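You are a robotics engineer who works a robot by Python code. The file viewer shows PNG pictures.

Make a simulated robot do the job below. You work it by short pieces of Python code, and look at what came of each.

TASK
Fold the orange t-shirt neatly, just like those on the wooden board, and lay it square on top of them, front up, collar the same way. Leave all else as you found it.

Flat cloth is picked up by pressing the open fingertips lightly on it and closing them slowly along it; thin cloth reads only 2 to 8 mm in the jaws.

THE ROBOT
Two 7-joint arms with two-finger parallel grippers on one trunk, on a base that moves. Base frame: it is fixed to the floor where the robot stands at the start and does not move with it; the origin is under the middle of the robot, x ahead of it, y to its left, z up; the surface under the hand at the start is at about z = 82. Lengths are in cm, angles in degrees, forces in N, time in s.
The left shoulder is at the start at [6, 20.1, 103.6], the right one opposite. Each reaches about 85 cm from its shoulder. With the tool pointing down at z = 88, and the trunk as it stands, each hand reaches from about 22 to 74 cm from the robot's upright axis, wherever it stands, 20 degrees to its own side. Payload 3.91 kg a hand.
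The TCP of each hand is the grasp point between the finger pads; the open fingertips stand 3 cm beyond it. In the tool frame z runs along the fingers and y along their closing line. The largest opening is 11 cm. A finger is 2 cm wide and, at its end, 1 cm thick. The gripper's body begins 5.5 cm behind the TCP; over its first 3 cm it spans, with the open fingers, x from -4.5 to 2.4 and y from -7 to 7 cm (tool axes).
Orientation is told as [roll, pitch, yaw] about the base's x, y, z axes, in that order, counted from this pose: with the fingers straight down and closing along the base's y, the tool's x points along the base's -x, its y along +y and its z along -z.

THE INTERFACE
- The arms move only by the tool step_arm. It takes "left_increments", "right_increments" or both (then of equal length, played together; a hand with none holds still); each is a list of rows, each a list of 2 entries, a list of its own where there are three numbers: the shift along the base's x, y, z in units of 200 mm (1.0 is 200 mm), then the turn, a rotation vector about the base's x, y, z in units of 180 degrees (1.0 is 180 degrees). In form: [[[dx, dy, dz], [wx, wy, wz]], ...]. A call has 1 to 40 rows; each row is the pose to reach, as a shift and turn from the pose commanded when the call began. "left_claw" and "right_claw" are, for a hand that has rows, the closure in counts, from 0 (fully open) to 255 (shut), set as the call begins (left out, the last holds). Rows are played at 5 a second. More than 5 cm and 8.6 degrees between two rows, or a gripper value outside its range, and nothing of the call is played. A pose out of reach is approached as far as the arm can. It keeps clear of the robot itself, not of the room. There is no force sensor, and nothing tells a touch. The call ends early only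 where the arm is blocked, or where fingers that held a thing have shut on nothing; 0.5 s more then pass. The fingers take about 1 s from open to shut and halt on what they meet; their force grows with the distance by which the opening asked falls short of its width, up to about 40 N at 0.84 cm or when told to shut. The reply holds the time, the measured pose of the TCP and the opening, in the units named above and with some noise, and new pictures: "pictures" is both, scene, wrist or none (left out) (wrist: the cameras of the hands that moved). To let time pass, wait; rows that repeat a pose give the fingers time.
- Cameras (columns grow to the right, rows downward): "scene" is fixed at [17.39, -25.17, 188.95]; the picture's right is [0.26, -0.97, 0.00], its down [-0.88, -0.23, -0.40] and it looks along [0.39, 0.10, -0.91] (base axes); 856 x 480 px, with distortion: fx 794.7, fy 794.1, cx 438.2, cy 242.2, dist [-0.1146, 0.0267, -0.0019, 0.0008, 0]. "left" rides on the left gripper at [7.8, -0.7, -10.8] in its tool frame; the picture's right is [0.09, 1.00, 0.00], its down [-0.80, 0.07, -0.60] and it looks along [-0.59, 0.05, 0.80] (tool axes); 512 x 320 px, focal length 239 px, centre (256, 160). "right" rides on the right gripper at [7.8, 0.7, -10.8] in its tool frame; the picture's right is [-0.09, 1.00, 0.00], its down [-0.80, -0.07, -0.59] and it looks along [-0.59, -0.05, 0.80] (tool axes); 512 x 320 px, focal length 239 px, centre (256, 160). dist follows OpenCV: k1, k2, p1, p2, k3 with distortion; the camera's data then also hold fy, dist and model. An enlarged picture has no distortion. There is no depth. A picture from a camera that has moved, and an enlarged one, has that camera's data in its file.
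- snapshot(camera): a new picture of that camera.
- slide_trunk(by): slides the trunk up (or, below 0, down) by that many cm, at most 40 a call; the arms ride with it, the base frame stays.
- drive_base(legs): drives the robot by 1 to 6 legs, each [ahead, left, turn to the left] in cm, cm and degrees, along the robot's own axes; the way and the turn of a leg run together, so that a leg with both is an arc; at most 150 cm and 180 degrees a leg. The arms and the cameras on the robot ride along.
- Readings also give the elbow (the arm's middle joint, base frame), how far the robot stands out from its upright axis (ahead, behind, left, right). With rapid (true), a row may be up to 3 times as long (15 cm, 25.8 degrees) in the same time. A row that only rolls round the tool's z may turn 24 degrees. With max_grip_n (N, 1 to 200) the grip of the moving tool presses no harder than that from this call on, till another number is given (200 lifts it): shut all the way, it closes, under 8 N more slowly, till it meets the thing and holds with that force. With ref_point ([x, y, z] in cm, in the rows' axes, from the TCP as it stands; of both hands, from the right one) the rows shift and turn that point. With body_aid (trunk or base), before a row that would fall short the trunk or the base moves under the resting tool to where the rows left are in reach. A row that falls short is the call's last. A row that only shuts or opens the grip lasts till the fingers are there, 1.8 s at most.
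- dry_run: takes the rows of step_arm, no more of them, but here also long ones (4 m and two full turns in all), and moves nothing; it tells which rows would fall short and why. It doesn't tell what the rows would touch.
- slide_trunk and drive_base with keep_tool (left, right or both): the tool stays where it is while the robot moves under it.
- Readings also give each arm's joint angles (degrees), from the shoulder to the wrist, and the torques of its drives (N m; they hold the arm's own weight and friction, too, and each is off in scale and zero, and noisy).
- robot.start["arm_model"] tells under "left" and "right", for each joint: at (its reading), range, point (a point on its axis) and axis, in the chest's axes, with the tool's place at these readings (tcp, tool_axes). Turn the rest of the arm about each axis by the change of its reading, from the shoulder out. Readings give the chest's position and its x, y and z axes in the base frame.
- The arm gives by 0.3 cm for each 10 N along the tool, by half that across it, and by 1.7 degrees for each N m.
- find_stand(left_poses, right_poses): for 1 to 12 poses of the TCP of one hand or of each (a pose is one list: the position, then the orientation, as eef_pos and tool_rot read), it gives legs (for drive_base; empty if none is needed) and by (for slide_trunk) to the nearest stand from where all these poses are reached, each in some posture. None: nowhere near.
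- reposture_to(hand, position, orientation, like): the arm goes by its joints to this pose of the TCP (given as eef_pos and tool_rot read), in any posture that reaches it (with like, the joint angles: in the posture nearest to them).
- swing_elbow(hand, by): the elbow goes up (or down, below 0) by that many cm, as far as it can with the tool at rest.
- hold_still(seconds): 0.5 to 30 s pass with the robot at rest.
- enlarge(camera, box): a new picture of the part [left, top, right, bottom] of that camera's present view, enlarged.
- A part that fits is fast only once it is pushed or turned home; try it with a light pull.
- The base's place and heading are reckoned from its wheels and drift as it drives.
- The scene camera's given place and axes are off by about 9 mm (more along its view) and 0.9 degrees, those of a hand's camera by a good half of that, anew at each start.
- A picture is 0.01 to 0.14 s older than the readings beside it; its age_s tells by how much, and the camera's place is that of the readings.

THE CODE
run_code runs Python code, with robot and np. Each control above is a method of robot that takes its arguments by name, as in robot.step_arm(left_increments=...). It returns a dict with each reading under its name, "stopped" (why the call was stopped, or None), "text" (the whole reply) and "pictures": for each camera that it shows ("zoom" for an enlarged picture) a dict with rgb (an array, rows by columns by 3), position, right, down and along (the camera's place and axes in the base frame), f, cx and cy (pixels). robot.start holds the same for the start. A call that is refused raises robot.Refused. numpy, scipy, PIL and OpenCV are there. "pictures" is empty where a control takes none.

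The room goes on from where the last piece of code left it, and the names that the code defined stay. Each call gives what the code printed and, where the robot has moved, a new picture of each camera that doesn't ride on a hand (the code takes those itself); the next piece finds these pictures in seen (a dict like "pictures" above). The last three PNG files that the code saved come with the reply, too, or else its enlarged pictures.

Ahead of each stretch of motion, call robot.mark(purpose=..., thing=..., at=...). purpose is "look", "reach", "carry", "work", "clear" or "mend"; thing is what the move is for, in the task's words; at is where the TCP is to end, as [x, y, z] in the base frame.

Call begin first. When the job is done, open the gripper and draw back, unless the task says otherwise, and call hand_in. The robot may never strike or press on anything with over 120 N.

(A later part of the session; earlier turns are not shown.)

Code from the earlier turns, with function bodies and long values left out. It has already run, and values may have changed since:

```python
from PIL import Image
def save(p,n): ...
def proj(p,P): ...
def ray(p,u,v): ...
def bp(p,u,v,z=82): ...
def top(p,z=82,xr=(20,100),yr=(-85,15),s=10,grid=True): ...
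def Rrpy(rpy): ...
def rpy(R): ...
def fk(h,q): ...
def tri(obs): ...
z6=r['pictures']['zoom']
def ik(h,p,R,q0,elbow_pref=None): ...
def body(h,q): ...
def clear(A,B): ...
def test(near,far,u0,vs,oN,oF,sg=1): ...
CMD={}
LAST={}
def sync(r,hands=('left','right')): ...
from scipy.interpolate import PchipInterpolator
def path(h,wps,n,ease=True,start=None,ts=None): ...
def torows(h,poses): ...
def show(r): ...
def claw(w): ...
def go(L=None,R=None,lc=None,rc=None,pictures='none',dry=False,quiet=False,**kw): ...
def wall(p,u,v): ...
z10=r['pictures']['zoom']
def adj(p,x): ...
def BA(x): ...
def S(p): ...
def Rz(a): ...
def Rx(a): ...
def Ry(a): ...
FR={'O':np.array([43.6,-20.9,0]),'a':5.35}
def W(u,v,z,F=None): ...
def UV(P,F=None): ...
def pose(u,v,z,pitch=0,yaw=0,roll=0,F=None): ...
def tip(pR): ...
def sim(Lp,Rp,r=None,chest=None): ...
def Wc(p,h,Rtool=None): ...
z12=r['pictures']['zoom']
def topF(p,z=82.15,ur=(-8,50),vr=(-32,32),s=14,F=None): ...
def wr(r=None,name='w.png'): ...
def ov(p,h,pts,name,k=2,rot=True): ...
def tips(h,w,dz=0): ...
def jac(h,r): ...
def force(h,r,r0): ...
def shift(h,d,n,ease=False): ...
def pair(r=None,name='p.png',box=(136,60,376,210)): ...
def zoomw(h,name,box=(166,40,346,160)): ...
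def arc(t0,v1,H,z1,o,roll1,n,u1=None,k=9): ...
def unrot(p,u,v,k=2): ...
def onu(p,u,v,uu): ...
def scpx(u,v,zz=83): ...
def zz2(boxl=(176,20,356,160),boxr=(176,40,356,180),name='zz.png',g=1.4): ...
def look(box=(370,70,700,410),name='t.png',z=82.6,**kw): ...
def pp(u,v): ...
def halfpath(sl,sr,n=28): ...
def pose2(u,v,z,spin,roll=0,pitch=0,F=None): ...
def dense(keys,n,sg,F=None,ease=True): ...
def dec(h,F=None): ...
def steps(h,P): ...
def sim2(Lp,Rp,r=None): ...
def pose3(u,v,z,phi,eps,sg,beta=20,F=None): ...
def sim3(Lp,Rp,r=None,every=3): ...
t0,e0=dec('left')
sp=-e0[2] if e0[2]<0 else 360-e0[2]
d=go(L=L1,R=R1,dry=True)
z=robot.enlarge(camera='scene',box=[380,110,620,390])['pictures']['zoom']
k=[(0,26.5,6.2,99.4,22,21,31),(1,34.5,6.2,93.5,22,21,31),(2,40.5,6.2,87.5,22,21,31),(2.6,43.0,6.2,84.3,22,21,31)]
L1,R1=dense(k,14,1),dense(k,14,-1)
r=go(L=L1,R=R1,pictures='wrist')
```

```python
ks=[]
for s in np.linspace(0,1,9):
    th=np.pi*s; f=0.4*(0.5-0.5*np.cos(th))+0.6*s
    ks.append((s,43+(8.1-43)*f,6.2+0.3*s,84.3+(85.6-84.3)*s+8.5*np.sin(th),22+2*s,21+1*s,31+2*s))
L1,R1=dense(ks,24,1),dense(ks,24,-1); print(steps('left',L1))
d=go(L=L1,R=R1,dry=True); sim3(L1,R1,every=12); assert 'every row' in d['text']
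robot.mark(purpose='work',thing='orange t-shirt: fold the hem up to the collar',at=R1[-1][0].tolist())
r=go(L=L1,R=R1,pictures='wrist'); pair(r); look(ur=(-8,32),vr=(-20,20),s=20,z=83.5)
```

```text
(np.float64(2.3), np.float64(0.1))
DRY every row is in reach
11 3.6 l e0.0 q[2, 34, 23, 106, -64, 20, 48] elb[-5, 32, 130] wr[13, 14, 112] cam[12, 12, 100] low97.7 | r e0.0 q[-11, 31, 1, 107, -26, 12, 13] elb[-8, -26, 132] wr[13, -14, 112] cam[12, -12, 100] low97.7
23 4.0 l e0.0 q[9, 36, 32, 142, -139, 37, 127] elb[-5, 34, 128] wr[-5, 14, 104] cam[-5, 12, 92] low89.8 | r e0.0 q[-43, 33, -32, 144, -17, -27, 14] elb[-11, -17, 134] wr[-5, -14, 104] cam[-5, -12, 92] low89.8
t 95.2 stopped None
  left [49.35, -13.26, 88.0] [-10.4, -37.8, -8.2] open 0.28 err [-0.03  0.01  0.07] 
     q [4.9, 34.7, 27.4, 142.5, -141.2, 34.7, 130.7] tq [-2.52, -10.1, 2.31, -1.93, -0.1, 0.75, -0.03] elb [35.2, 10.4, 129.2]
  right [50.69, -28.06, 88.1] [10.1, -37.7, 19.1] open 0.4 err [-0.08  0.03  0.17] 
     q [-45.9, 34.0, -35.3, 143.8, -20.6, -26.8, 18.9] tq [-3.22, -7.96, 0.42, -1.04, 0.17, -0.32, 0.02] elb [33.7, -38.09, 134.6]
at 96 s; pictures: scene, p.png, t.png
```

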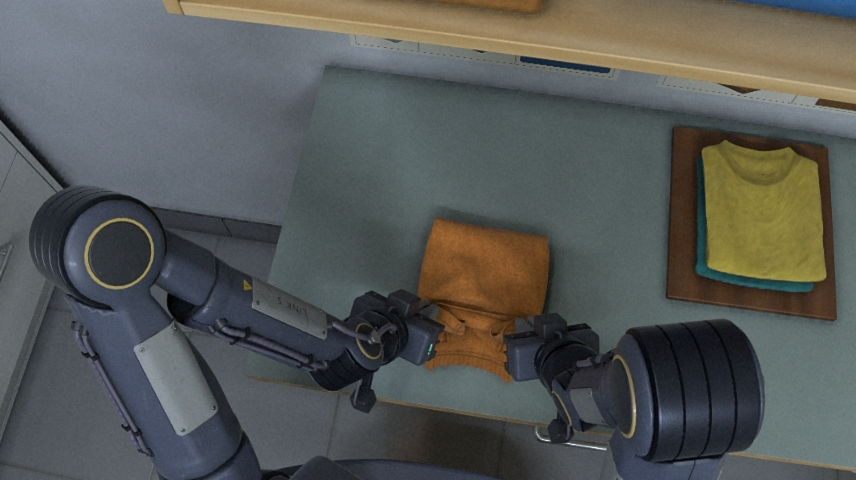

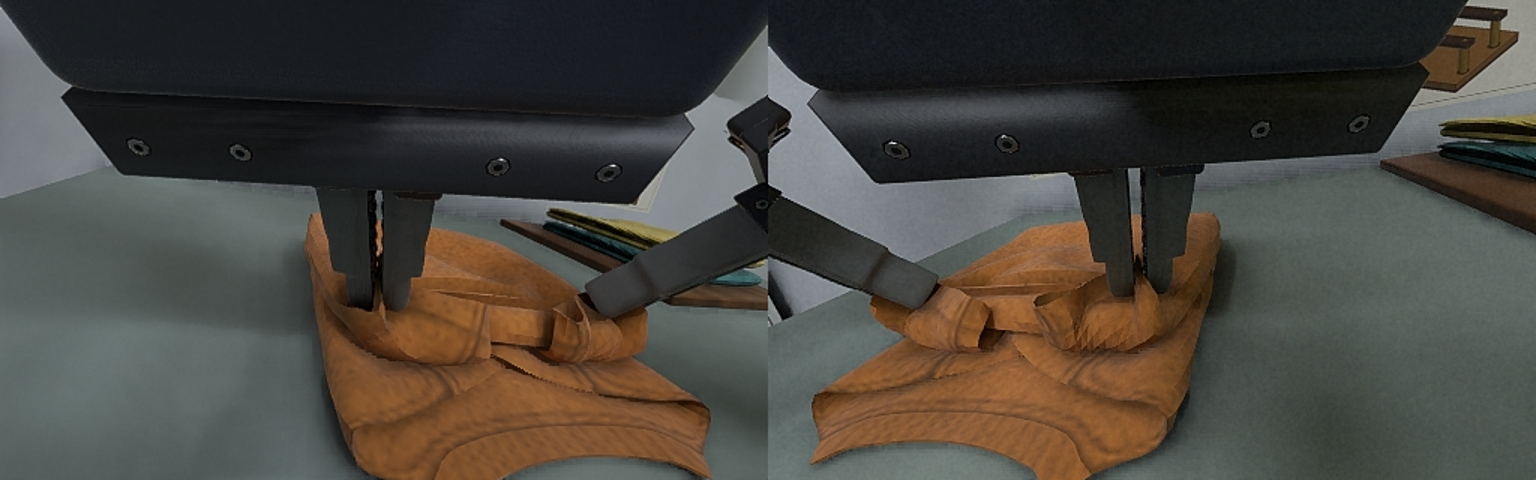

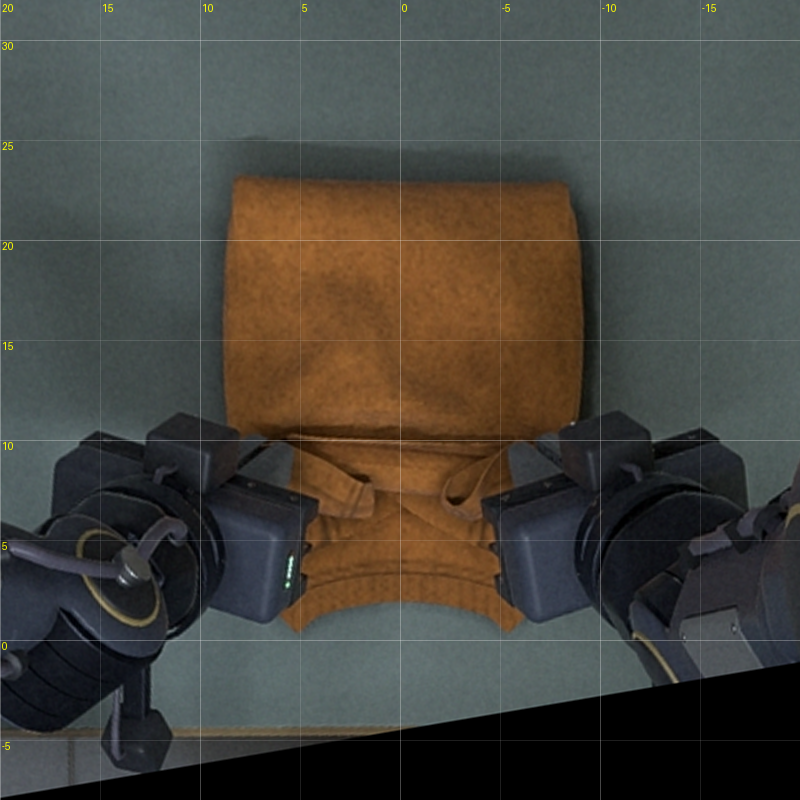

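```python
r=go(L=path('left',[pose2(7.1,6.5,85.6,-24,-22,31)],3),R=path('right',[pose2(7.1,-6.5,85.6,24,22,31)],3),quiet=True)
L=path('left',[pose2(7.6,7.0,87.0,-26,-22,27),pose2(9.5,7.0,89.3,-30,-22,22)],7); R=path('right',[pose2(7.6,-7.0,87.0,26,22,27),pose2(9.5,-7.0,89.3,30,22,22)],7)
robot.mark(purpose='clear',thing='hem of the orange t-shirt',at=R[-1][0].tolist())
r=go(L=[CMD['left']]*2+L,R=[CMD['right']]*2+R,lc=claw(3),rc=claw(3),pictures='wrist'); pair(r); look(ur=(-8,32),vr=(-20,20),s=20,z=84.5)
```

```text
t 100.1 stopped None
  left [51.27, -12.44, 91.86] [-10.0, -29.3, -17.6] open 2.98 err [ 0.04  0.05 -0.02] 
     q [-44.7, 24.6, -31.7, 132.0, -120.5, -9.1, 110.6] tq [-3.02, -7.06, 1.16, -4.42, 0.16, 0.07, -0.11] elb [27.0, -0.2, 135.8]
  right [52.66, -28.45, 91.96] [10.0, -29.4, 28.5] open 2.98 err [-0.06  0.05  0.08] 
     q [-8.1, 19.2, 5.3, 133.0, -39.2, 7.4, 21.1] tq [-3.59, -9.45, 1.94, -3.71, -0.08, -0.65, 0.03] elb [32.8, -50.89, 134.1]
at 100 s; pictures: scene, p.png, t.png
```

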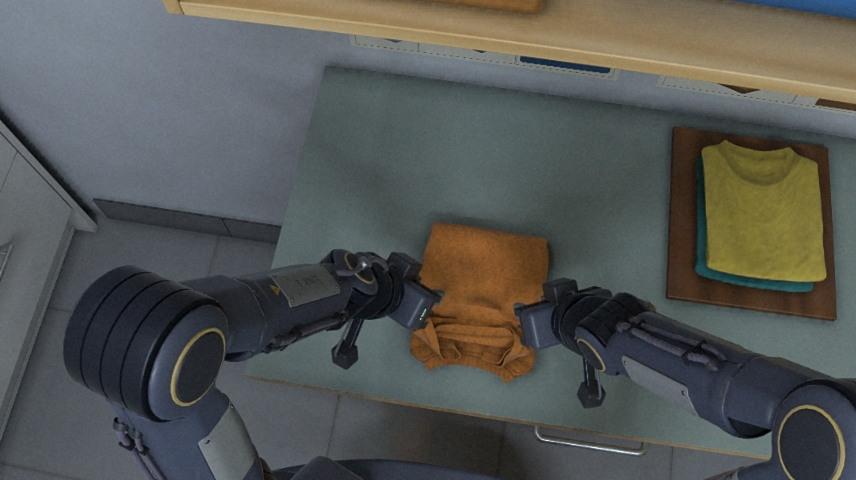

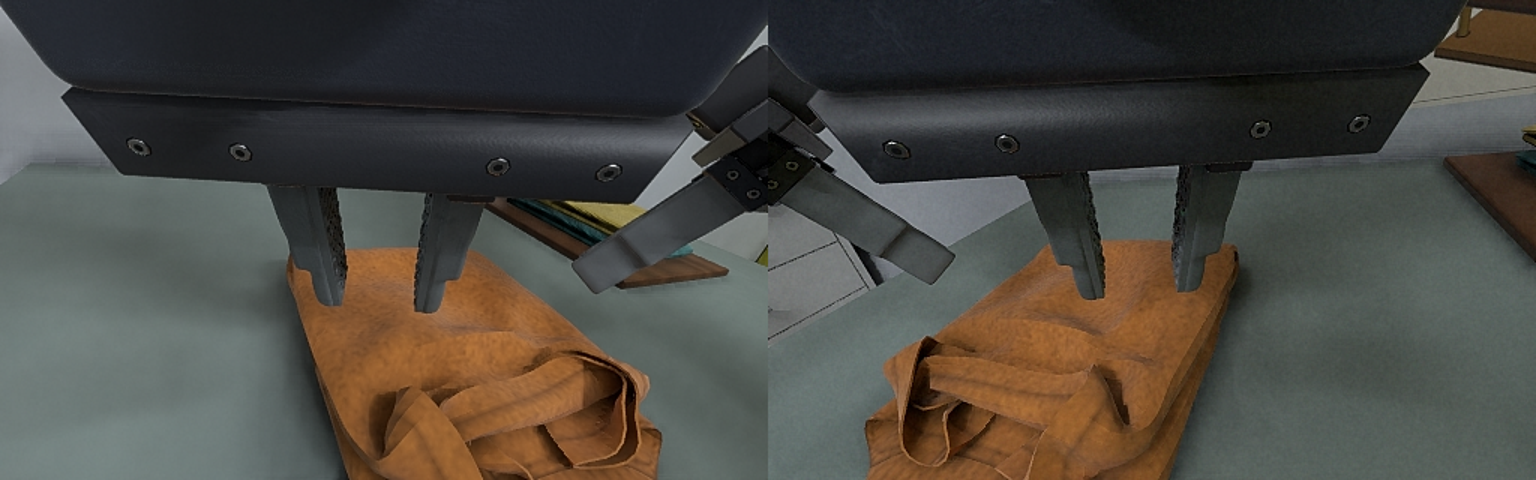

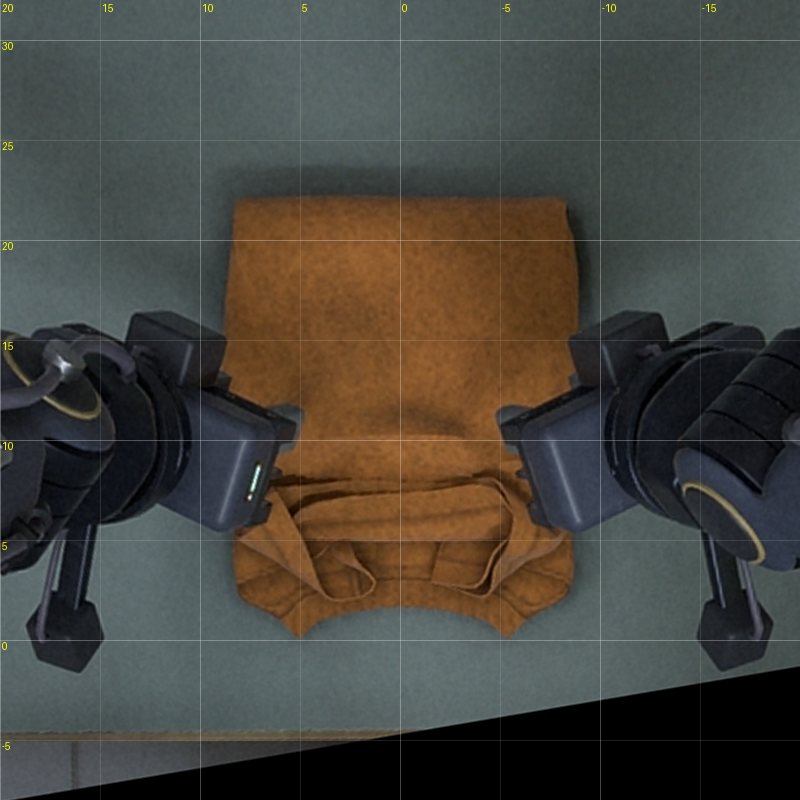

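```python
z=robot.enlarge(camera='scene',box=[400,280,560,390])['pictures']['zoom']; save(z,'z.png')
zz2(boxl=(60,0,316,160),boxr=(196,0,452,160),name='z0.png',g=1.2)
LL=Wc(LAST['left'],'left'); RR=Wc(LAST['right'],'right')
for n,(l,r_) in dict(cornerR=((590,351),(1095,366)),cornerL=((413,387),(925,337)),bump=((500,332),(1050,322))).items():
    P,e=tri([(LL,*pp(*l)),(RR,*pp(*r_))]); print(n,np.round(UV(P),2),e)
```

```text
cornerR [ 6.7  -5.34 86.36] [[0.9, 2.5], [0.8, -3.3]]
cornerL [ 6.56  6.11 86.45] [[0.2, 1.1], [0.4, -0.8]]
bump [ 9.13 -0.9  86.28] [[0.4, 2.0], [0.5, -2.0]]
at 100 s; pictures: z.png, z0.png
```

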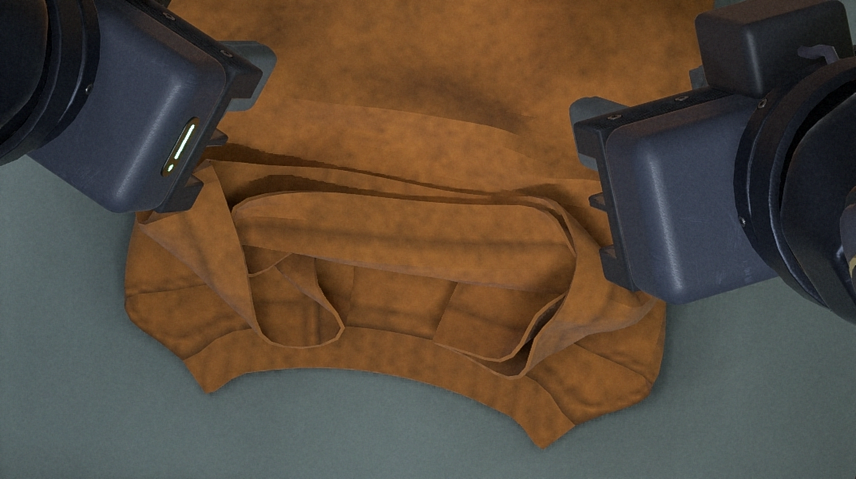

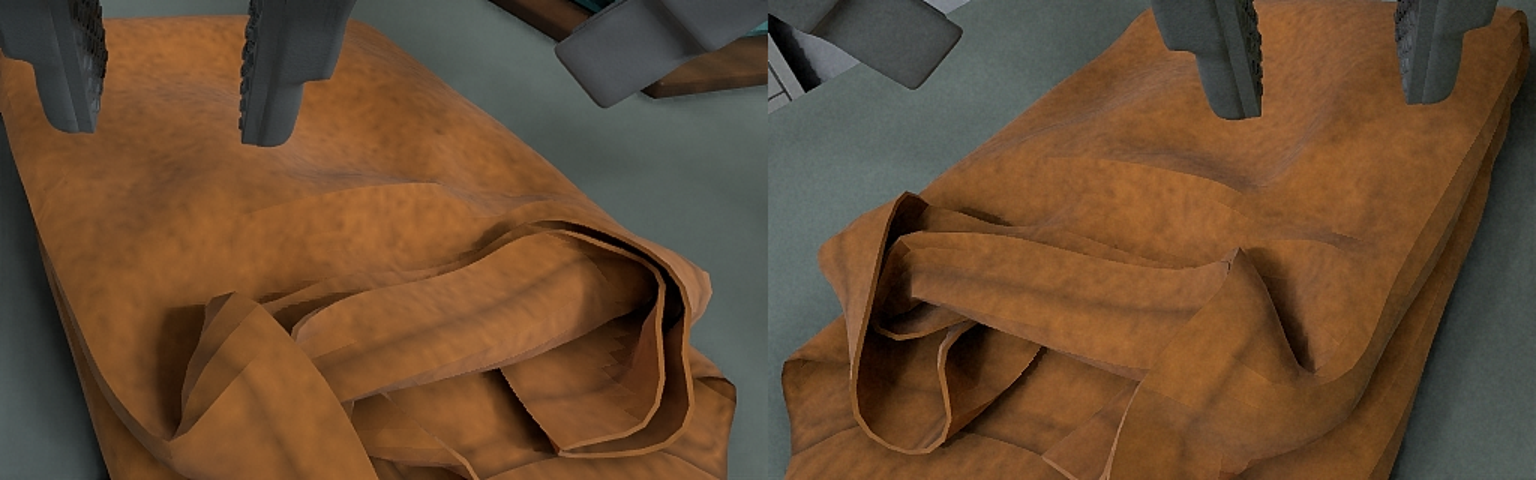

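```python
k=[(0,9.5,7.0,89.3,30,22,22),(1,9.4,5.8,86.6,34,24,17),(1.5,8.4,5.7,85.8,36,24,15),(2.5,5,5.7,85.3,40,24,12),(3.5,1.9,5.9,84.3,44,24,10)]
L1,R1=dense(k,14,1),dense(k,14,-1)
d=go(L=L1,R=R1,dry=True); sim3(L1,R1,every=7); assert 'every row' in d['text']
robot.mark(purpose='work',thing='hem of the orange t-shirt: stroke it flat',at=R1[-1][0].tolist())
r=go(L=L1,R=R1,lc=claw(1.5),rc=claw(1.5),pictures='wrist'); pair(r)
z=robot.enlarge(camera='scene',box=[380,200,590,400])['pictures']['zoom']; save(z,'z.png')
```

```text
DRY every row is in reach
6 4.8 l e0.0 q[-34, 31, -22, 130, -119, -13, 100] elb[-10, 22, 134] wr[2, 15, 106] cam[-2, 15, 95] low90.8 | r e0.0 q[4, 28, 16, 131, -39, 10, 11] elb[-9, -30, 131] wr[2, -15, 106] cam[-2, -15, 95] low90.8
13 5.9 l e0.0 q[-27, 28, -13, 138, -116, -8, 89] elb[-10, 25, 134] wr[-2, 15, 105] cam[-6, 16, 94] low89.7 | r e0.0 q[3, 26, 15, 139, -43, 7, 8] elb[-10, -30, 132] wr[-2, -15, 105] cam[-6, -16, 94] low89.7
t 103.3 stopped None
  left [44.29, -14.05, 87.02] [-11.5, -23.6, -34.1] open 1.49 err [-0.06  0.03  0.02] 
     q [-27.0, 27.8, -12.8, 138.8, -112.7, -7.7, 86.0] tq [-3.43, -8.05, 1.25, -2.61, 0.03, -0.34, -0.04] elb [30.8, 2.5, 134.1]
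  right [45.58, -28.15, 87.07] [11.4, -23.4, 44.9] open 1.49 err [-0.09  0.07  0.07] 
     q [2.1, 25.6, 14.5, 139.6, -42.0, 6.4, 8.1] tq [-3.19, -10.56, 2.36, -1.98, 0.03, -0.36, -0.06] elb [36.5, -52.0, 132.0]
at 103 s; pictures: scene, p.png, z.png
```

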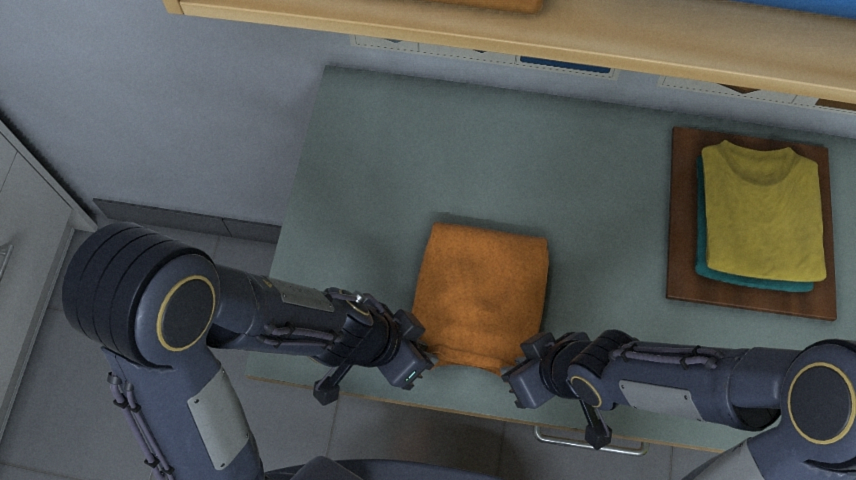

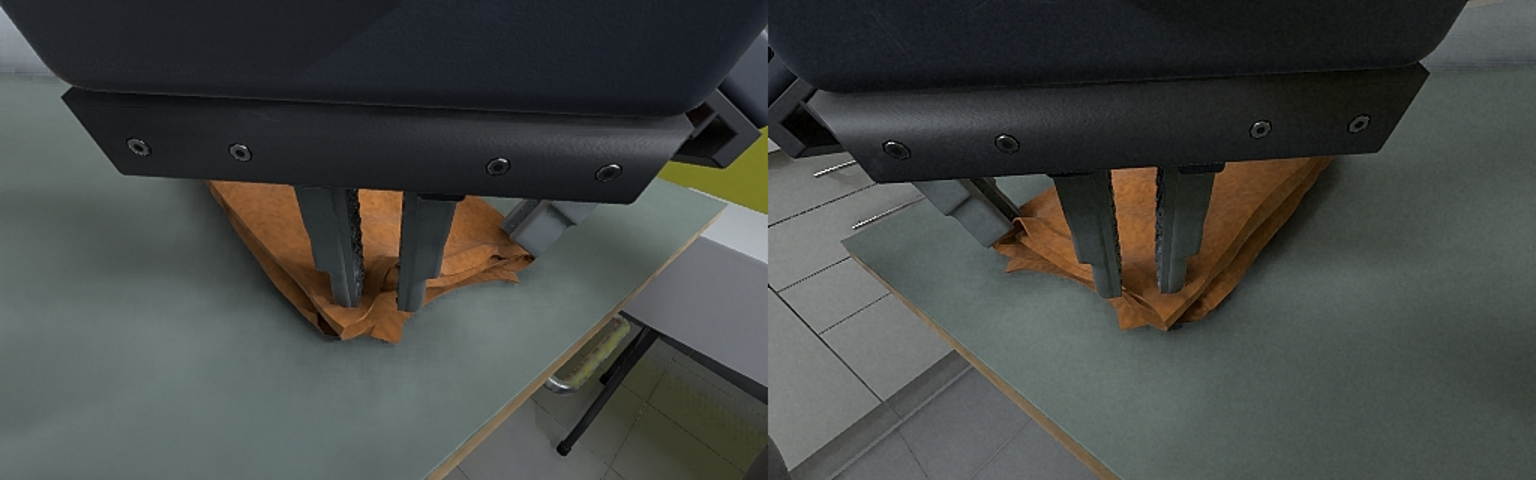

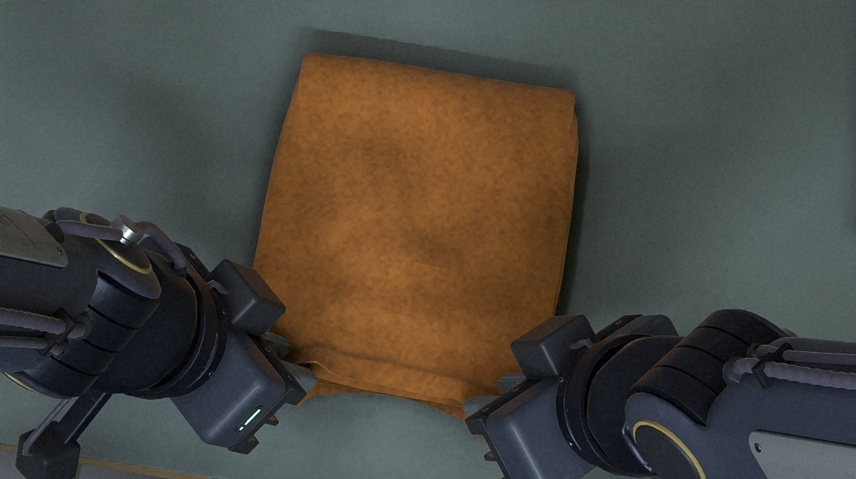

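```python
LL=Wc(LAST['left'],'left')
print('foot',bp(LL,*pp(563,452),0),'foot2',bp(LL,*pp(603,382),0))
print(tri([(LL,*pp(620,311)),(z6,50,205)]))
for zz in (45,50,55,60): print(zz,bp(LL,*pp(620,311),zz).round(1),bp(LL,*pp(766,385),zz).round(1),bp(z6,50,205,zz).round(1))
p=robot.enlarge(camera='left',box=[0,0,200,200])['pictures']['zoom']; Image.fromarray(p['rgb']).rotate(180).resize((1024,640)).save('z.png'); zL=p
look(ur=(-8,32),vr=(-20,20),s=20,z=84)
```

```text
foot [  43.07292503 -102.67773017    0.        ] foot2 [  50.58235516 -144.21472324    0.        ]
(array([ 49.50648537, -81.71853652,  58.22353459]), [[2.2, 2.4], [-2.9, -7.4]])
45 [  53.4 -108.8   45. ] [  24.2 -118.8   45. ] [ 54.9 -96.   45. ]
50 [ 51.6 -98.4  50. ] [  25.3 -107.3   50. ] [ 53.2 -90.7  50. ]
55 [ 49.8 -87.9  55. ] [ 26.5 -95.9  55. ] [ 51.5 -85.4  55. ]
60 [ 48.  -77.5  60. ] [ 27.7 -84.4  60. ] [ 49.8 -80.1  60. ]
at 103 s; pictures: z.png, t.png
```

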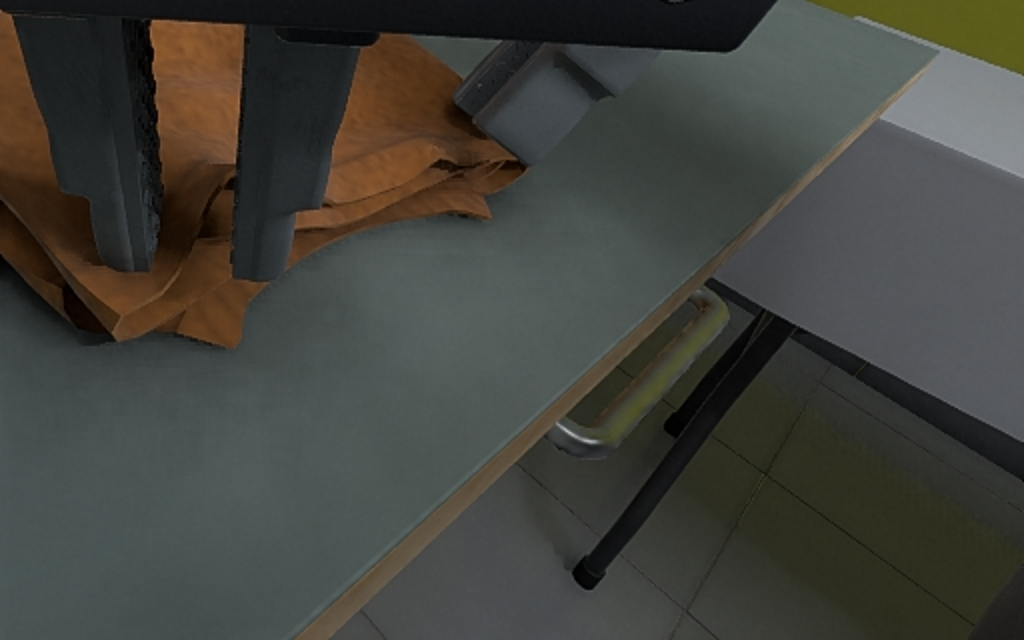

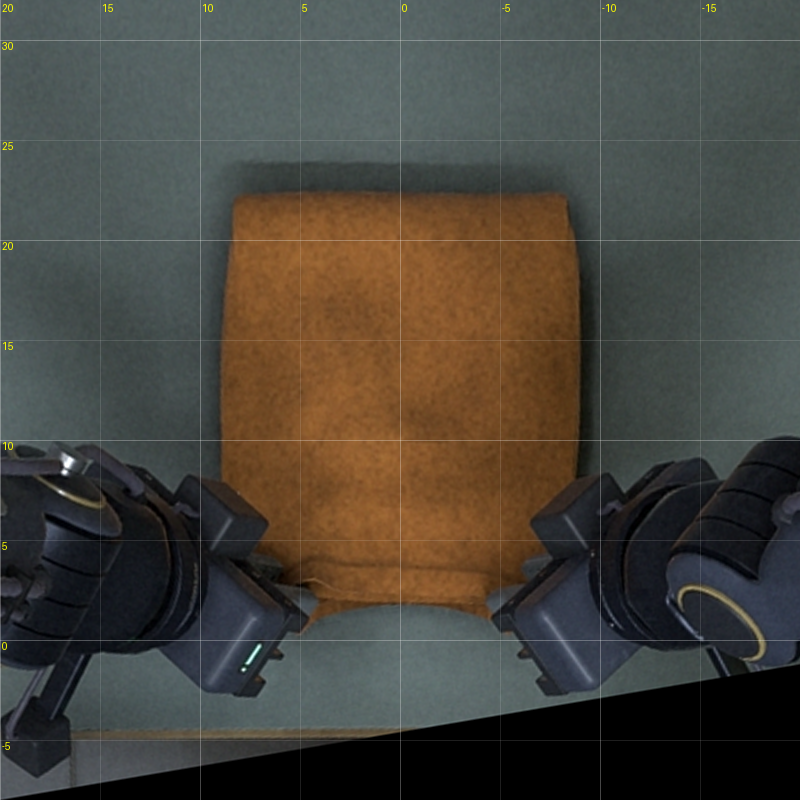

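```python
def scoop(w,lean,vin,zin,sg,u=4.7,pitch=-20):
    "inner fingertip's inner face at (vin,zin)"
    c=np.cos(np.radians(lean)); s=np.sin(np.radians(lean))
    return pose2(u,sg*(vin+w/2*c),zin-w/2*s+0.33,-sg*180,-sg*lean,pitch)
kk=[(0,1.9,5.9,84.3,44,24,10),(0.7,1.7,6.3,86.6,52,23,8),(2,3,7.2,88.8,105,20,-5),(3.3,4.4,6.9,88,165,15,-17),(3.9,4.7,6.8,86.2,180,13,-20)]
L1,R1=dense(kk,26,1),dense(kk,26,-1); print(steps('left',L1))
SS=[(4.2,13,4.7,82.85),(3.0,17,4.7,82.85),(2.0,27,4.7,82.95),(1.0,33,4.7,83.15)]
L2=[scoop(*s,1) for s in SS]; R2=[scoop(*s,-1) for s in SS]
kf=[(0,4.7,5.1,83.2,180,33,-20),(1,7,6.0,90,176,52,-18),(2,13,6.5,98,140,68,-13),(3,18,6.6,104,100,74,-3),(3.6,18,6.6,107,85,74,3)]
L3,R3=dense(kf,8,1),dense(kf,8,-1)
d=go(L=L1+L2+L3,R=R1+R2+R3,dry=True); sim3(L1+L2+L3,R1+R2+R3,every=3)
```

```text
(np.float64(0.53), np.float64(9.7))
DRY every row is in reach
2 6.2 l e0.0 q[-37, 27, -23, 138, -122, -13, 95] elb[-12, 23, 135] wr[-2, 15, 107] cam[-6, 16, 95] low90.9 | r e0.0 q[8, 24, 21, 139, -40, 11, 4] elb[-11, -31, 132] wr[-2, -15, 107] cam[-6, -16, 95] low90.9
5 7.0 l e0.0 q[-45, 26, -31, 136, -132, -18, 100] elb[-14, 22, 136] wr[-2, 15, 108] cam[-5, 17, 96] low92.4 | r e0.0 q[15, 23, 30, 137, -36, 17, -5] elb[-12, -33, 132] wr[-2, -15, 108] cam[-5, -17, 96] low92.4
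8 9.3 l e0.0 q[-48, 25, -36, 132, -144, -26, 96] elb[-15, 22, 136] wr[0, 16, 109] cam[-2, 18, 98] low94.1 | r e0.0 q[24, 24, 41, 133, -33, 27, -24] elb[-12, -35, 131] wr[0, -16, 109] cam[-2, -18, 98] low94.1
11 10.7 l e0.0 q[-43, 26, -32, 126, -155, -37, 78] elb[-14, 22, 136] wr[4, 15, 111] cam[4, 19, 99] low95.7 | r e0.0 q[31, 30, 51, 126, -33, 41, -51] elb[-10, -37, 128] wr[4, -15, 111] cam[4, -19, 99] low95.7
14 7.9 l e0.0 q[-37, 29, -26, 119, -161, -45, 57] elb[-12, 22, 135] wr[7, 15, 111] cam[9, 18, 99] low95.5 | r e0.0 q[33, 37, 56, 120, -37, 52, -74] elb[-7, -39, 125] wr[7, -15, 111] cam[9, -18, 99] low95.5
17 4.4 l e0.0 q[-35, 33, -24, 113, -164, -51, 33] elb[-9, 21, 134] wr[10, 14, 110] cam[14, 14, 99] low94.6 | r e0.0 q[32, 45, 60, 114, -41, 63, -98] elb[-4, -39, 121] wr[10, -14, 110] cam[14, -14, 99] low94.6
20 3.0 l e0.0 q[-35, 37, -25, 109, -164, -56, 15] elb[-8, 20, 133] wr[11, 13, 110] cam[16, 11, 98] low93.7 | r e0.0 q[31, 51, 61, 111, -43, 69, -114] elb[-2, -39, 119] wr[11, -13, 110] cam[16, -11, 98] low93.7
23 2.6 l e0.0 q[-34, 40, -24, 108, -164, -57, 6] elb[-7, 19, 132] wr[12, 12, 108] cam[17, 10, 97] low92.4 | r e0.0 q[31, 55, 61, 109, -46, 72, -122] elb[-1, -39, 117] wr[12, -12, 108] cam[17, -10, 97] low92.4
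26 2.3 l e0.0 q[-31, 46, -23, 107, -162, -52, 0] elb[-4, 18, 130] wr[13, 12, 104] cam[17, 9, 93] low88.1 | r e0.0 q[30, 60, 57, 108, -51, 70, -125] elb[1, -39, 114] wr[13, -12, 104] cam[17, -9, 93] low88.1
29 7.1 l e0.0 q[-15, 44, -12, 109, -151, -51, -21] elb[-2, 24, 128] wr[13, 17, 102] cam[17, 11, 92] low85.4 | r e0.0 q[43, 67, 64, 110, -47, 63, -139] elb[-2, -44, 109] wr[13, -17, 102] cam[17, -11, 92] low85.4
32 10.5 l e0.0 q[-1, 38, -7, 105, -140, -68, -28] elb[-4, 30, 129] wr[15, 25, 104] cam[19, 16, 97] low90.1 | r e0.0 q[55, 71, 78, 104, -32, 67, -147] elb[-6, -47, 105] wr[15, -25, 104] cam[19, -16, 97] low90.1
35 12.0 l e0.0 q[-2, 36, -12, 92, -120, -82, 39] elb[-5, 30, 129] wr[20, 29, 110] cam[21, 22, 100] low102.0 | r e0.0 q[52, 60, 74, 90, -3, 61, -97] elb[-6, -46, 112] wr[20, -29, 110] cam[21, -22, 100] low102.0
37 12.0 l e0.0 q[-5, 29, -14, 97, -116, -77, 60] elb[-8, 30, 132] wr[17, 29, 113] cam[17, 22, 103] low106.6 | r e0.0 q[54, 51, 74, 95, 6, 54, -80] elb[-9, -46, 116] wr[17, -29, 113] cam[17, -22, 103] low106.6
at 103 s; pictures: scene
```

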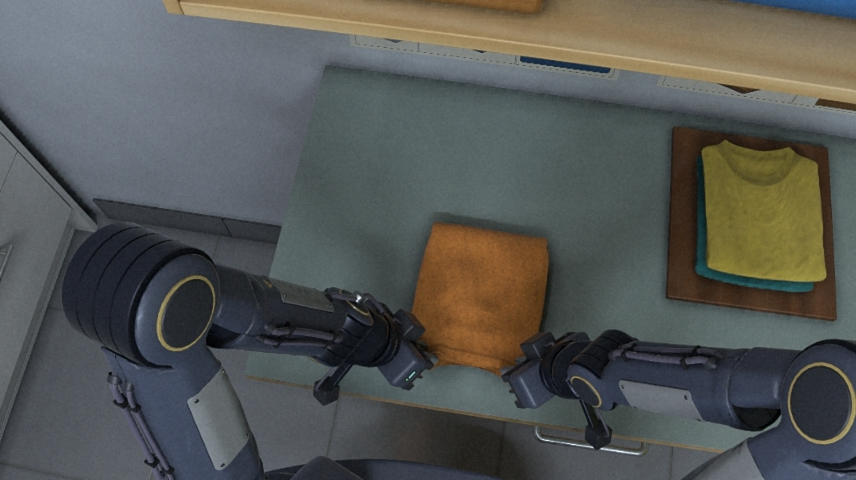

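```python
Z12=Wc(z12,'right',Rtool=Rrpy([0,0.1,5.4]))
for n,(s_,w_) in dict(yNL=((366,378),(393,164)),yNR=((685,408),(90,203)),tNL=((333,391),(411,137)),tNR=((650,437),(117,163))).items():
    P,e=tri([(S(z10),*s_),(Z12,*w_)]); print(n,np.round(UV(P),2),e)
Y={n:UV(bp(S(z10),u,v,87.0)) for n,(u,v) in dict(shL=(349,68),colL=(412,44),colR=(587,61),shR=(663,100),NR=(688,410),NL=(362,376),Nmid=(520,410),Lmid=(357,220),Rmid=(675,255)).items()}
for n in Y: print(n,Y[n].round(2))
```

```text
yNL [ 20.11 -30.84  87.06] [[-1.8, 0.5], [-1.5, 1.0]]
yNR [ 21.12 -47.45  87.28] [[-0.3, -0.2], [-0.3, -0.1]]
tNL [ 20.25 -29.92  84.52] [[-0.0, -0.0], [0.0, -0.0]]
tNR [ 20.12 -46.52  85.16] [[-0.4, -0.4], [-0.4, -0.3]]
shL [ 39.25 -29.39  87.  ]
colL [ 41.44 -32.88  87.  ]
colR [ 41.94 -42.73  87.  ]
shR [ 40.06 -46.93  87.  ]
NR [ 21.16 -47.74  87.  ]
NL [ 20.26 -30.73  87.  ]
Nmid [ 19.69 -39.01  87.  ]
Lmid [ 29.57 -30.16  87.  ]
Rmid [ 30.28 -47.32  87.  ]
at 103 s; pictures: none, as the robot has not moved
```

```python
FS={'O':W(19.9,-38.95,0),'a':FR['a']+2.5}
DRV=np.array([2.5,-33.5,0])
FSe={'O':FS['O']-Rz(FR['a'])@DRV,'a':FS['a']}
BETA=10
def dense3(keys,n,sg,F=None,ease=True):
    K=np.array(keys,float); t=K[:,0]; s=np.arange(1,n+1)/n
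    if ease: s=0.5*s+0.5*(0.5-0.5*np.cos(np.pi*s))
    V=PchipInterpolator(t/t[-1],K[:,1:])(s)
    return [pose3(u,v,z,ph,ep,sg,BETA,F) for u,v,z,ph,ep in V]
def scoop(w,lean,vin,zin,sg,u=4.8):
    c=np.cos(np.radians(lean)); s=np.sin(np.radians(lean))
    return pose3(u,vin+w/2*c,zin-w/2*s+0.17,0,90-lean,sg,BETA)
kk=[(0,1.9,5.9,84.3,44,24,10),(0.6,1.7,6.3,86.6,54,23,8),(2,3,7.2,88.8,108,20,-1),(3.3,4.5,6.9,88,163,15,-8),(3.9,4.8,6.8,86.2,180,13,-10)]
kf=[(0,4.8,5.1,83.1,0,57),(1,6,5.9,88.5,18,36),(2,10,6.4,95,45,18),(3,15,6.5,100.5,75,8),(3.8,15,6.5,104.5,92,3)]
kp=[(0,-6,6.5,104.5,92,3),(1,2,6.5,103.5,108,-2),(2,9.5,6.5,99.5,132,-8),(3,14.8,6.5,94,158,-15),(3.8,17.3,6.5,89,178,-20)]
def full(sg): return dense(kk,9,sg)+[scoop(*s,sg) for s in SS]+dense3(kf,10,sg)+dense3(kp,12,sg,FSe)
FL,FRr=full(1),full(-1)
d=go(L=FL,R=FRr,dry=True); sim3(FL,FRr,every=3)
```

```text
DRY every row is in reach
2 9.8 l e0.0 q[-47, 24, -34, 133, -145, -25, 93] elb[-15, 22, 136] wr[0, 16, 110] cam[-2, 19, 98] low94.4 | r e0.0 q[23, 23, 40, 134, -34, 26, -27] elb[-12, -35, 131] wr[0, -16, 110] cam[-2, -19, 98] low94.4
5 5.3 l e0.0 q[-38, 29, -25, 120, -164, -41, 40] elb[-12, 22, 135] wr[6, 14, 111] cam[11, 16, 100] low94.8 | r e0.0 q[32, 38, 57, 121, -42, 52, -90] elb[-7, -38, 125] wr[6, -14, 111] cam[11, -16, 100] low94.8
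8 2.6 l e0.0 q[-38, 36, -26, 115, -164, -45, 3] elb[-9, 19, 133] wr[9, 12, 109] cam[15, 10, 98] low92.4 | r e0.0 q[30, 49, 59, 116, -51, 62, -121] elb[-3, -39, 120] wr[9, -12, 109] cam[15, -10, 98] low92.4
11 6.0 l e0.0 q[-19, 39, -13, 117, -152, -37, -17] elb[-4, 24, 130] wr[9, 16, 103] cam[15, 11, 94] low86.6 | r e0.0 q[41, 57, 60, 118, -53, 51, -130] elb[-3, -43, 114] wr[9, -16, 103] cam[15, -11, 94] low86.6
14 9.0 l e0.0 q[-3, 40, -6, 112, -144, -54, -28] elb[-3, 29, 128] wr[12, 22, 101] cam[17, 14, 93] low86.0 | r e0.0 q[53, 68, 69, 111, -40, 59, -144] elb[-6, -47, 107] wr[12, -22, 101] cam[17, -14, 93] low86.0
17 11.5 l e0.0 q[10, 49, -2, 96, -131, -87, -10] elb[0, 33, 123] wr[18, 28, 97] cam[20, 18, 91] low88.9 | r e0.0 q[58, 80, 74, 95, -13, 72, -137] elb[-7, -47, 100] wr[18, -28, 97] cam[20, -18, 91] low88.9
20 11.9 l e0.0 q[12, 48, -1, 95, -112, -94, 27] elb[0, 34, 123] wr[18, 30, 98] cam[18, 19, 92] low96.5 | r e0.0 q[58, 77, 74, 94, 8, 63, -110] elb[-7, -48, 101] wr[18, -30, 98] cam[18, -19, 92] low96.5
23 11.9 l e0.0 q[6, 41, 1, 111, -99, -83, 32] elb[-2, 32, 127] wr[12, 24, 100] cam[12, 13, 94] low99.5 | r e0.0 q[67, 70, 75, 98, 15, 67, -98] elb[-12, -50, 104] wr[15, -35, 100] cam[13, -24, 94] low99.5
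26 11.9 l e0.0 q[5, 46, 0, 101, -94, -79, 51] elb[0, 32, 125] wr[17, 24, 100] cam[15, 13, 94] low96.9 | r e0.0 q[59, 69, 69, 88, 19, 63, -86] elb[-8, -49, 105] wr[19, -35, 100] cam[17, -24, 94] low96.9
29 11.9 l e0.0 q[3, 53, -4, 88, -92, -69, 85] elb[2, 30, 122] wr[22, 24, 98] cam[19, 13, 93] low91.3 | r e0.0 q[48, 68, 57, 75, 22, 59, -61] elb[-4, -45, 108] wr[24, -34, 98] cam[20, -24, 93] low91.3
32 11.8 l e0.0 q[-2, 60, -11, 75, -99, -63, 120] elb[5, 26, 120] wr[27, 24, 98] cam[22, 13, 93] low86.8 | r e0.0 q[36, 68, 43, 61, 19, 62, -33] elb[1, -40, 109] wr[29, -34, 98] cam[24, -23, 93] low86.8
34 11.7 l e0.0 q[-3, 65, -14, 67, -103, -65, 136] elb[6, 25, 118] wr[29, 23, 97] cam[24, 13, 93] low85.0 | r e0.0 q[30, 71, 37, 52, 18, 67, -22] elb[3, -38, 108] wr[32, -33, 97] cam[25, -23, 93] low85.0
at 103 s; pictures: scene
```

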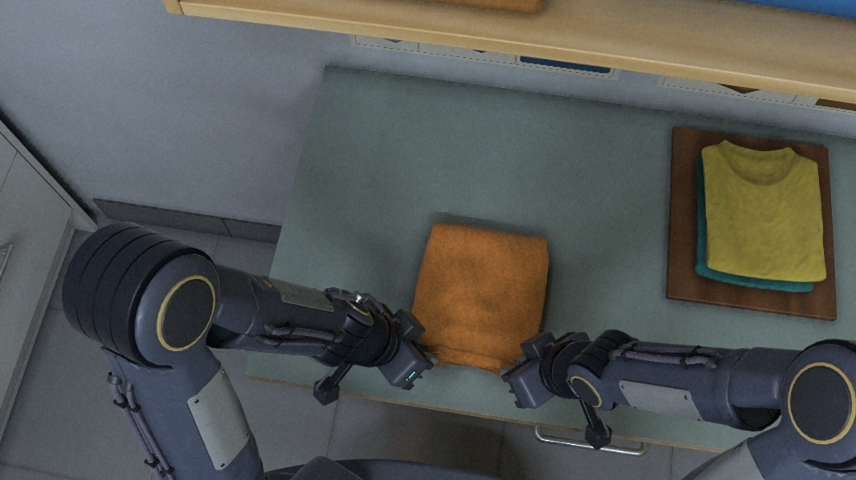

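```python
L1,R1=dense(kk,28,1,ease=False),dense(kk,28,-1,ease=False); print(steps('left',L1))
robot.mark(purpose='reach',thing='folded orange t-shirt, both shoulder edges',at=R1[-1][0].tolist())
r=go(L=L1,R=R1,lc=claw(4.2),rc=claw(4.2),pictures='wrist')
for h,sg in(('left',1),('right',-1)):
    p=r['pictures'][h]; LAST[h]=p; g=scoop(*SS[0],sg)
    ov(p,h,[(P,'cyan') for P in tips(h,4.2)]+[(g[0]+g[1]@[x,y,3],'red') for x in(-.9,.9) for y in(-2.1,2.1)],h+'.png')
look(ur=(-8,32),vr=(-20,20),s=20,z=83.5)
```

```text
(np.float64(0.64), np.float64(6.4))
t 109.4 stopped None
  left [48.2, -13.36, 89.06] [13.3, -9.9, -176.8] open 4.19 err [-0.04 -0.01 -0.02] 
     q [-52.8, 42.6, -45.6, 115.2, -147.1, -49.7, -11.9] tq [-3.14, -10.16, -0.39, -4.15, 0.2, -0.19, -0.06] elb [31.8, -9.6, 133.2]
  right [49.56, -28.23, 89.15] [-13.2, -9.9, -172.5] open 4.19 err [-0.07 -0.02  0.07] 
     q [32.7, 51.7, 63.5, 116.3, -53.7, 64.7, -118.3] tq [-4.59, -15.09, 4.67, -1.51, 0.14, -0.14, 0.06] elb [45.1, -60.9, 118.4]
at 109 s; pictures: scene, left.png, right.png, t.png
```

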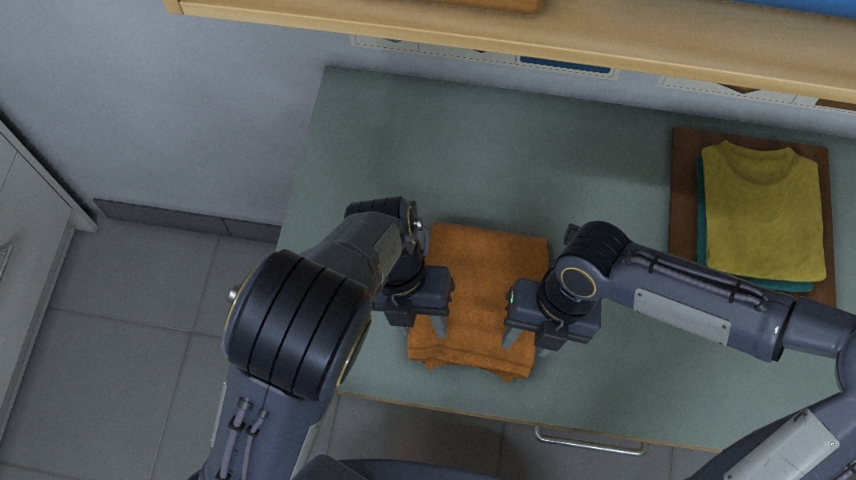

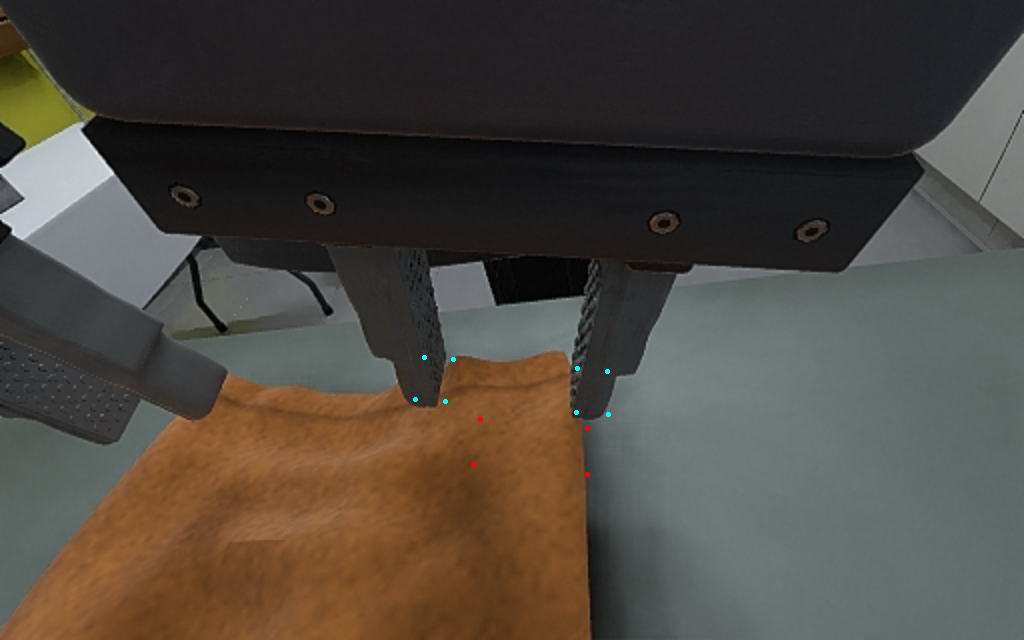

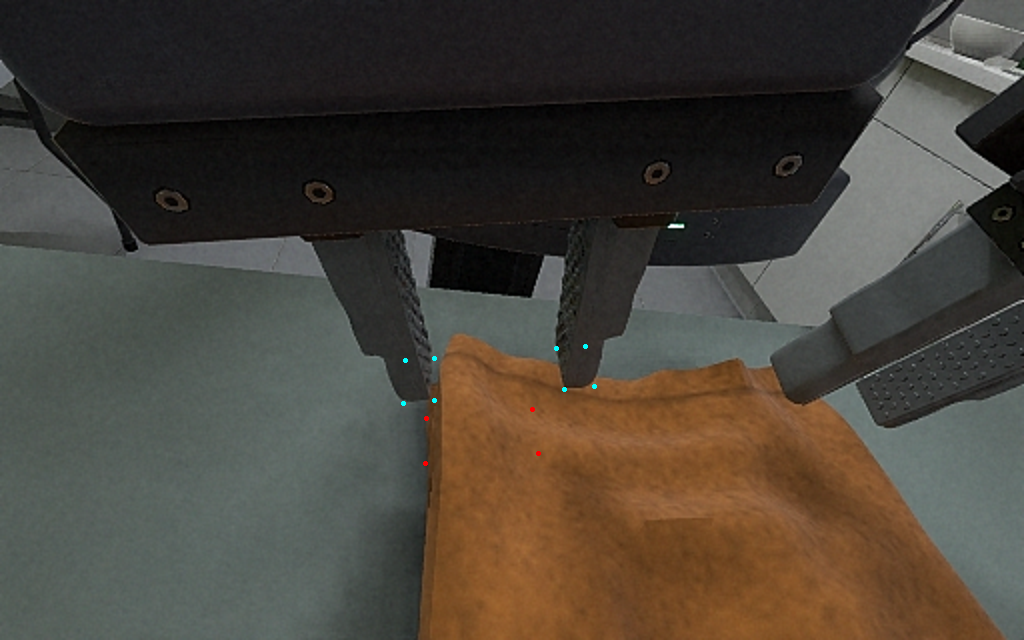

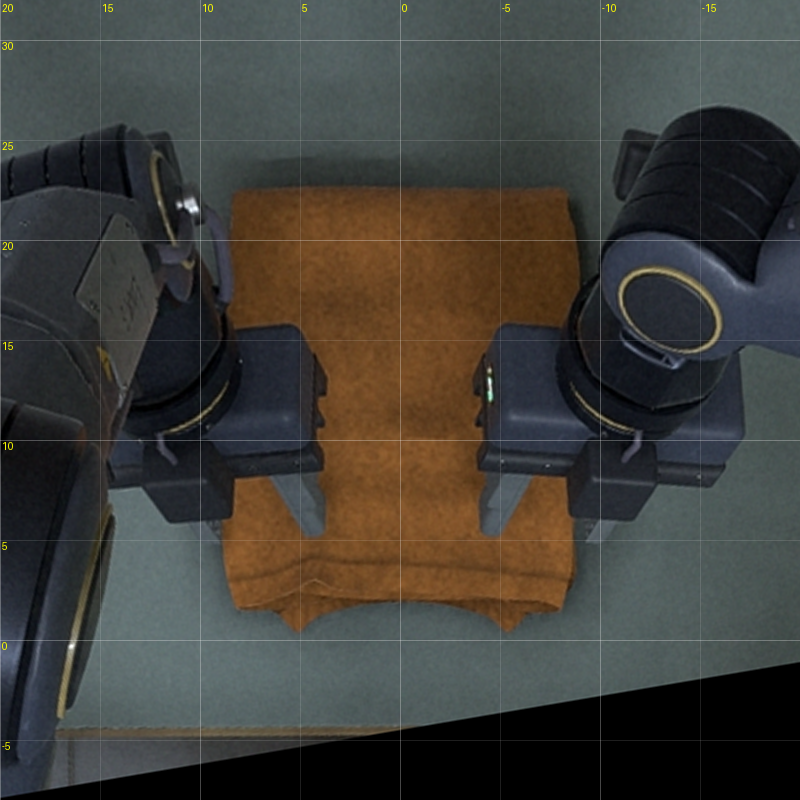

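```python
SS=[(4.5,12,4.8,82.85),(3.2,16,4.8,82.85),(2.1,25,4.8,82.95),(1.0,32,4.8,83.15)]
r0=LAST['r']
r=go(L=path('left',[scoop(*SS[0],1)],6),R=path('right',[scoop(*SS[0],-1)],6),lc=claw(4.5),rc=claw(4.5))
print(force('left',r,r0),force('right',r,r0))
zz2(boxl=(166,20,366,160),boxr=(156,20,356,160),name='z0.png',g=1.2)
```

```text
t 110.9 stopped None
  left [48.22, -13.19, 85.7] [12.0, -10.0, -176.6] open 4.46 err [-0.    0.01  0.26] 
     q [-49.2, 47.3, -42.5, 115.5, -144.1, -45.0, -15.0] tq [-3.16, -7.95, -0.41, -2.4, -0.08, 0.05, -0.04] elb [34.3, -10.6, 131.6]
  right [49.56, -28.33, 85.73] [-12.4, -9.8, -172.6] open 4.46 err [-0.08  0.03  0.29] 
     q [31.4, 55.0, 58.3, 116.9, -58.7, 61.3, -116.9] tq [-3.84, -13.97, 3.12, 0.07, 0.03, 0.37, 0.1] elb [46.3, -60.4, 116.9]
[ 1.  -0.1  7.6] [1.8 1.  6. ]
at 111 s; pictures: scene, z0.png
```

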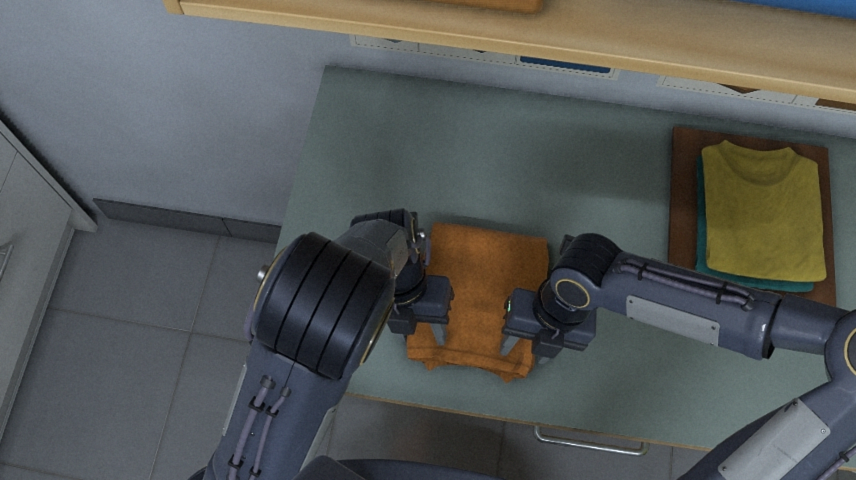

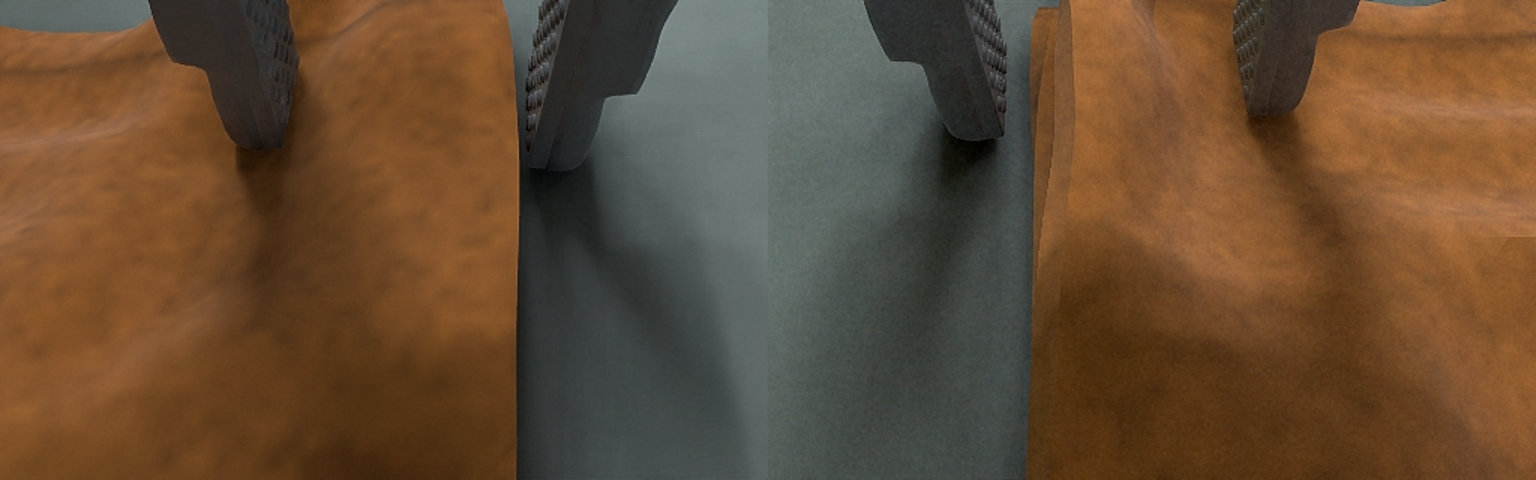

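```python
for s in SS[1:3]:
    r=go(L=path('left',[scoop(*s,1)],2,ease=False),R=path('right',[scoop(*s,-1)],2,ease=False),lc=claw(s[0]),rc=claw(s[0]),max_grip_n=20)
zz2(boxl=(166,20,366,160),boxr=(156,20,356,160),name='z0.png',g=1.2)
```

```text
t 111.9 stopped None
  left [48.26, -13.48, 85.66] [15.6, -9.5, -177.3] open 3.01 err [-0.01  0.18  0.24] 
     q [-46.2, 45.9, -40.3, 116.2, -141.9, -44.1, -18.6] tq [-4.03, -9.17, 1.37, -3.25, 0.86, 0.29, -0.11] elb [34.7, -9.2, 131.7]
  right [49.55, -27.96, 85.71] [-15.9, -9.7, -172.0] open 3.22 err [-0.05 -0.06  0.29] 
     q [33.6, 55.8, 59.5, 117.2, -58.1, 59.3, -118.8] tq [-5.15, -12.01, 4.21, 0.2, 0.22, -1.14, -0.01] elb [46.1, -61.3, 116.2]
t 112.7 stopped None
  left [48.23, -13.48, 85.68] [24.4, -9.2, -178.5] open 2.11 err [-0.05  0.33  0.33] 
     q [-37.3, 43.3, -34.9, 117.4, -136.6, -44.0, -28.3] tq [-5.54, -8.11, 2.88, -3.86, 1.13, -0.06, -0.15] elb [35.9, -5.4, 131.5]
  right [49.52, -27.89, 85.67] [-25.1, -9.0, -170.5] open 2.01 err [-0.07 -0.14  0.32] 
     q [41.1, 58.3, 62.7, 118.2, -56.4, 54.8, -125.7] tq [-4.99, -11.35, 4.18, -0.33, 0.06, -1.32, -0.2] elb [44.7, -64.2, 113.8]
at 113 s; pictures: scene, z0.png
```

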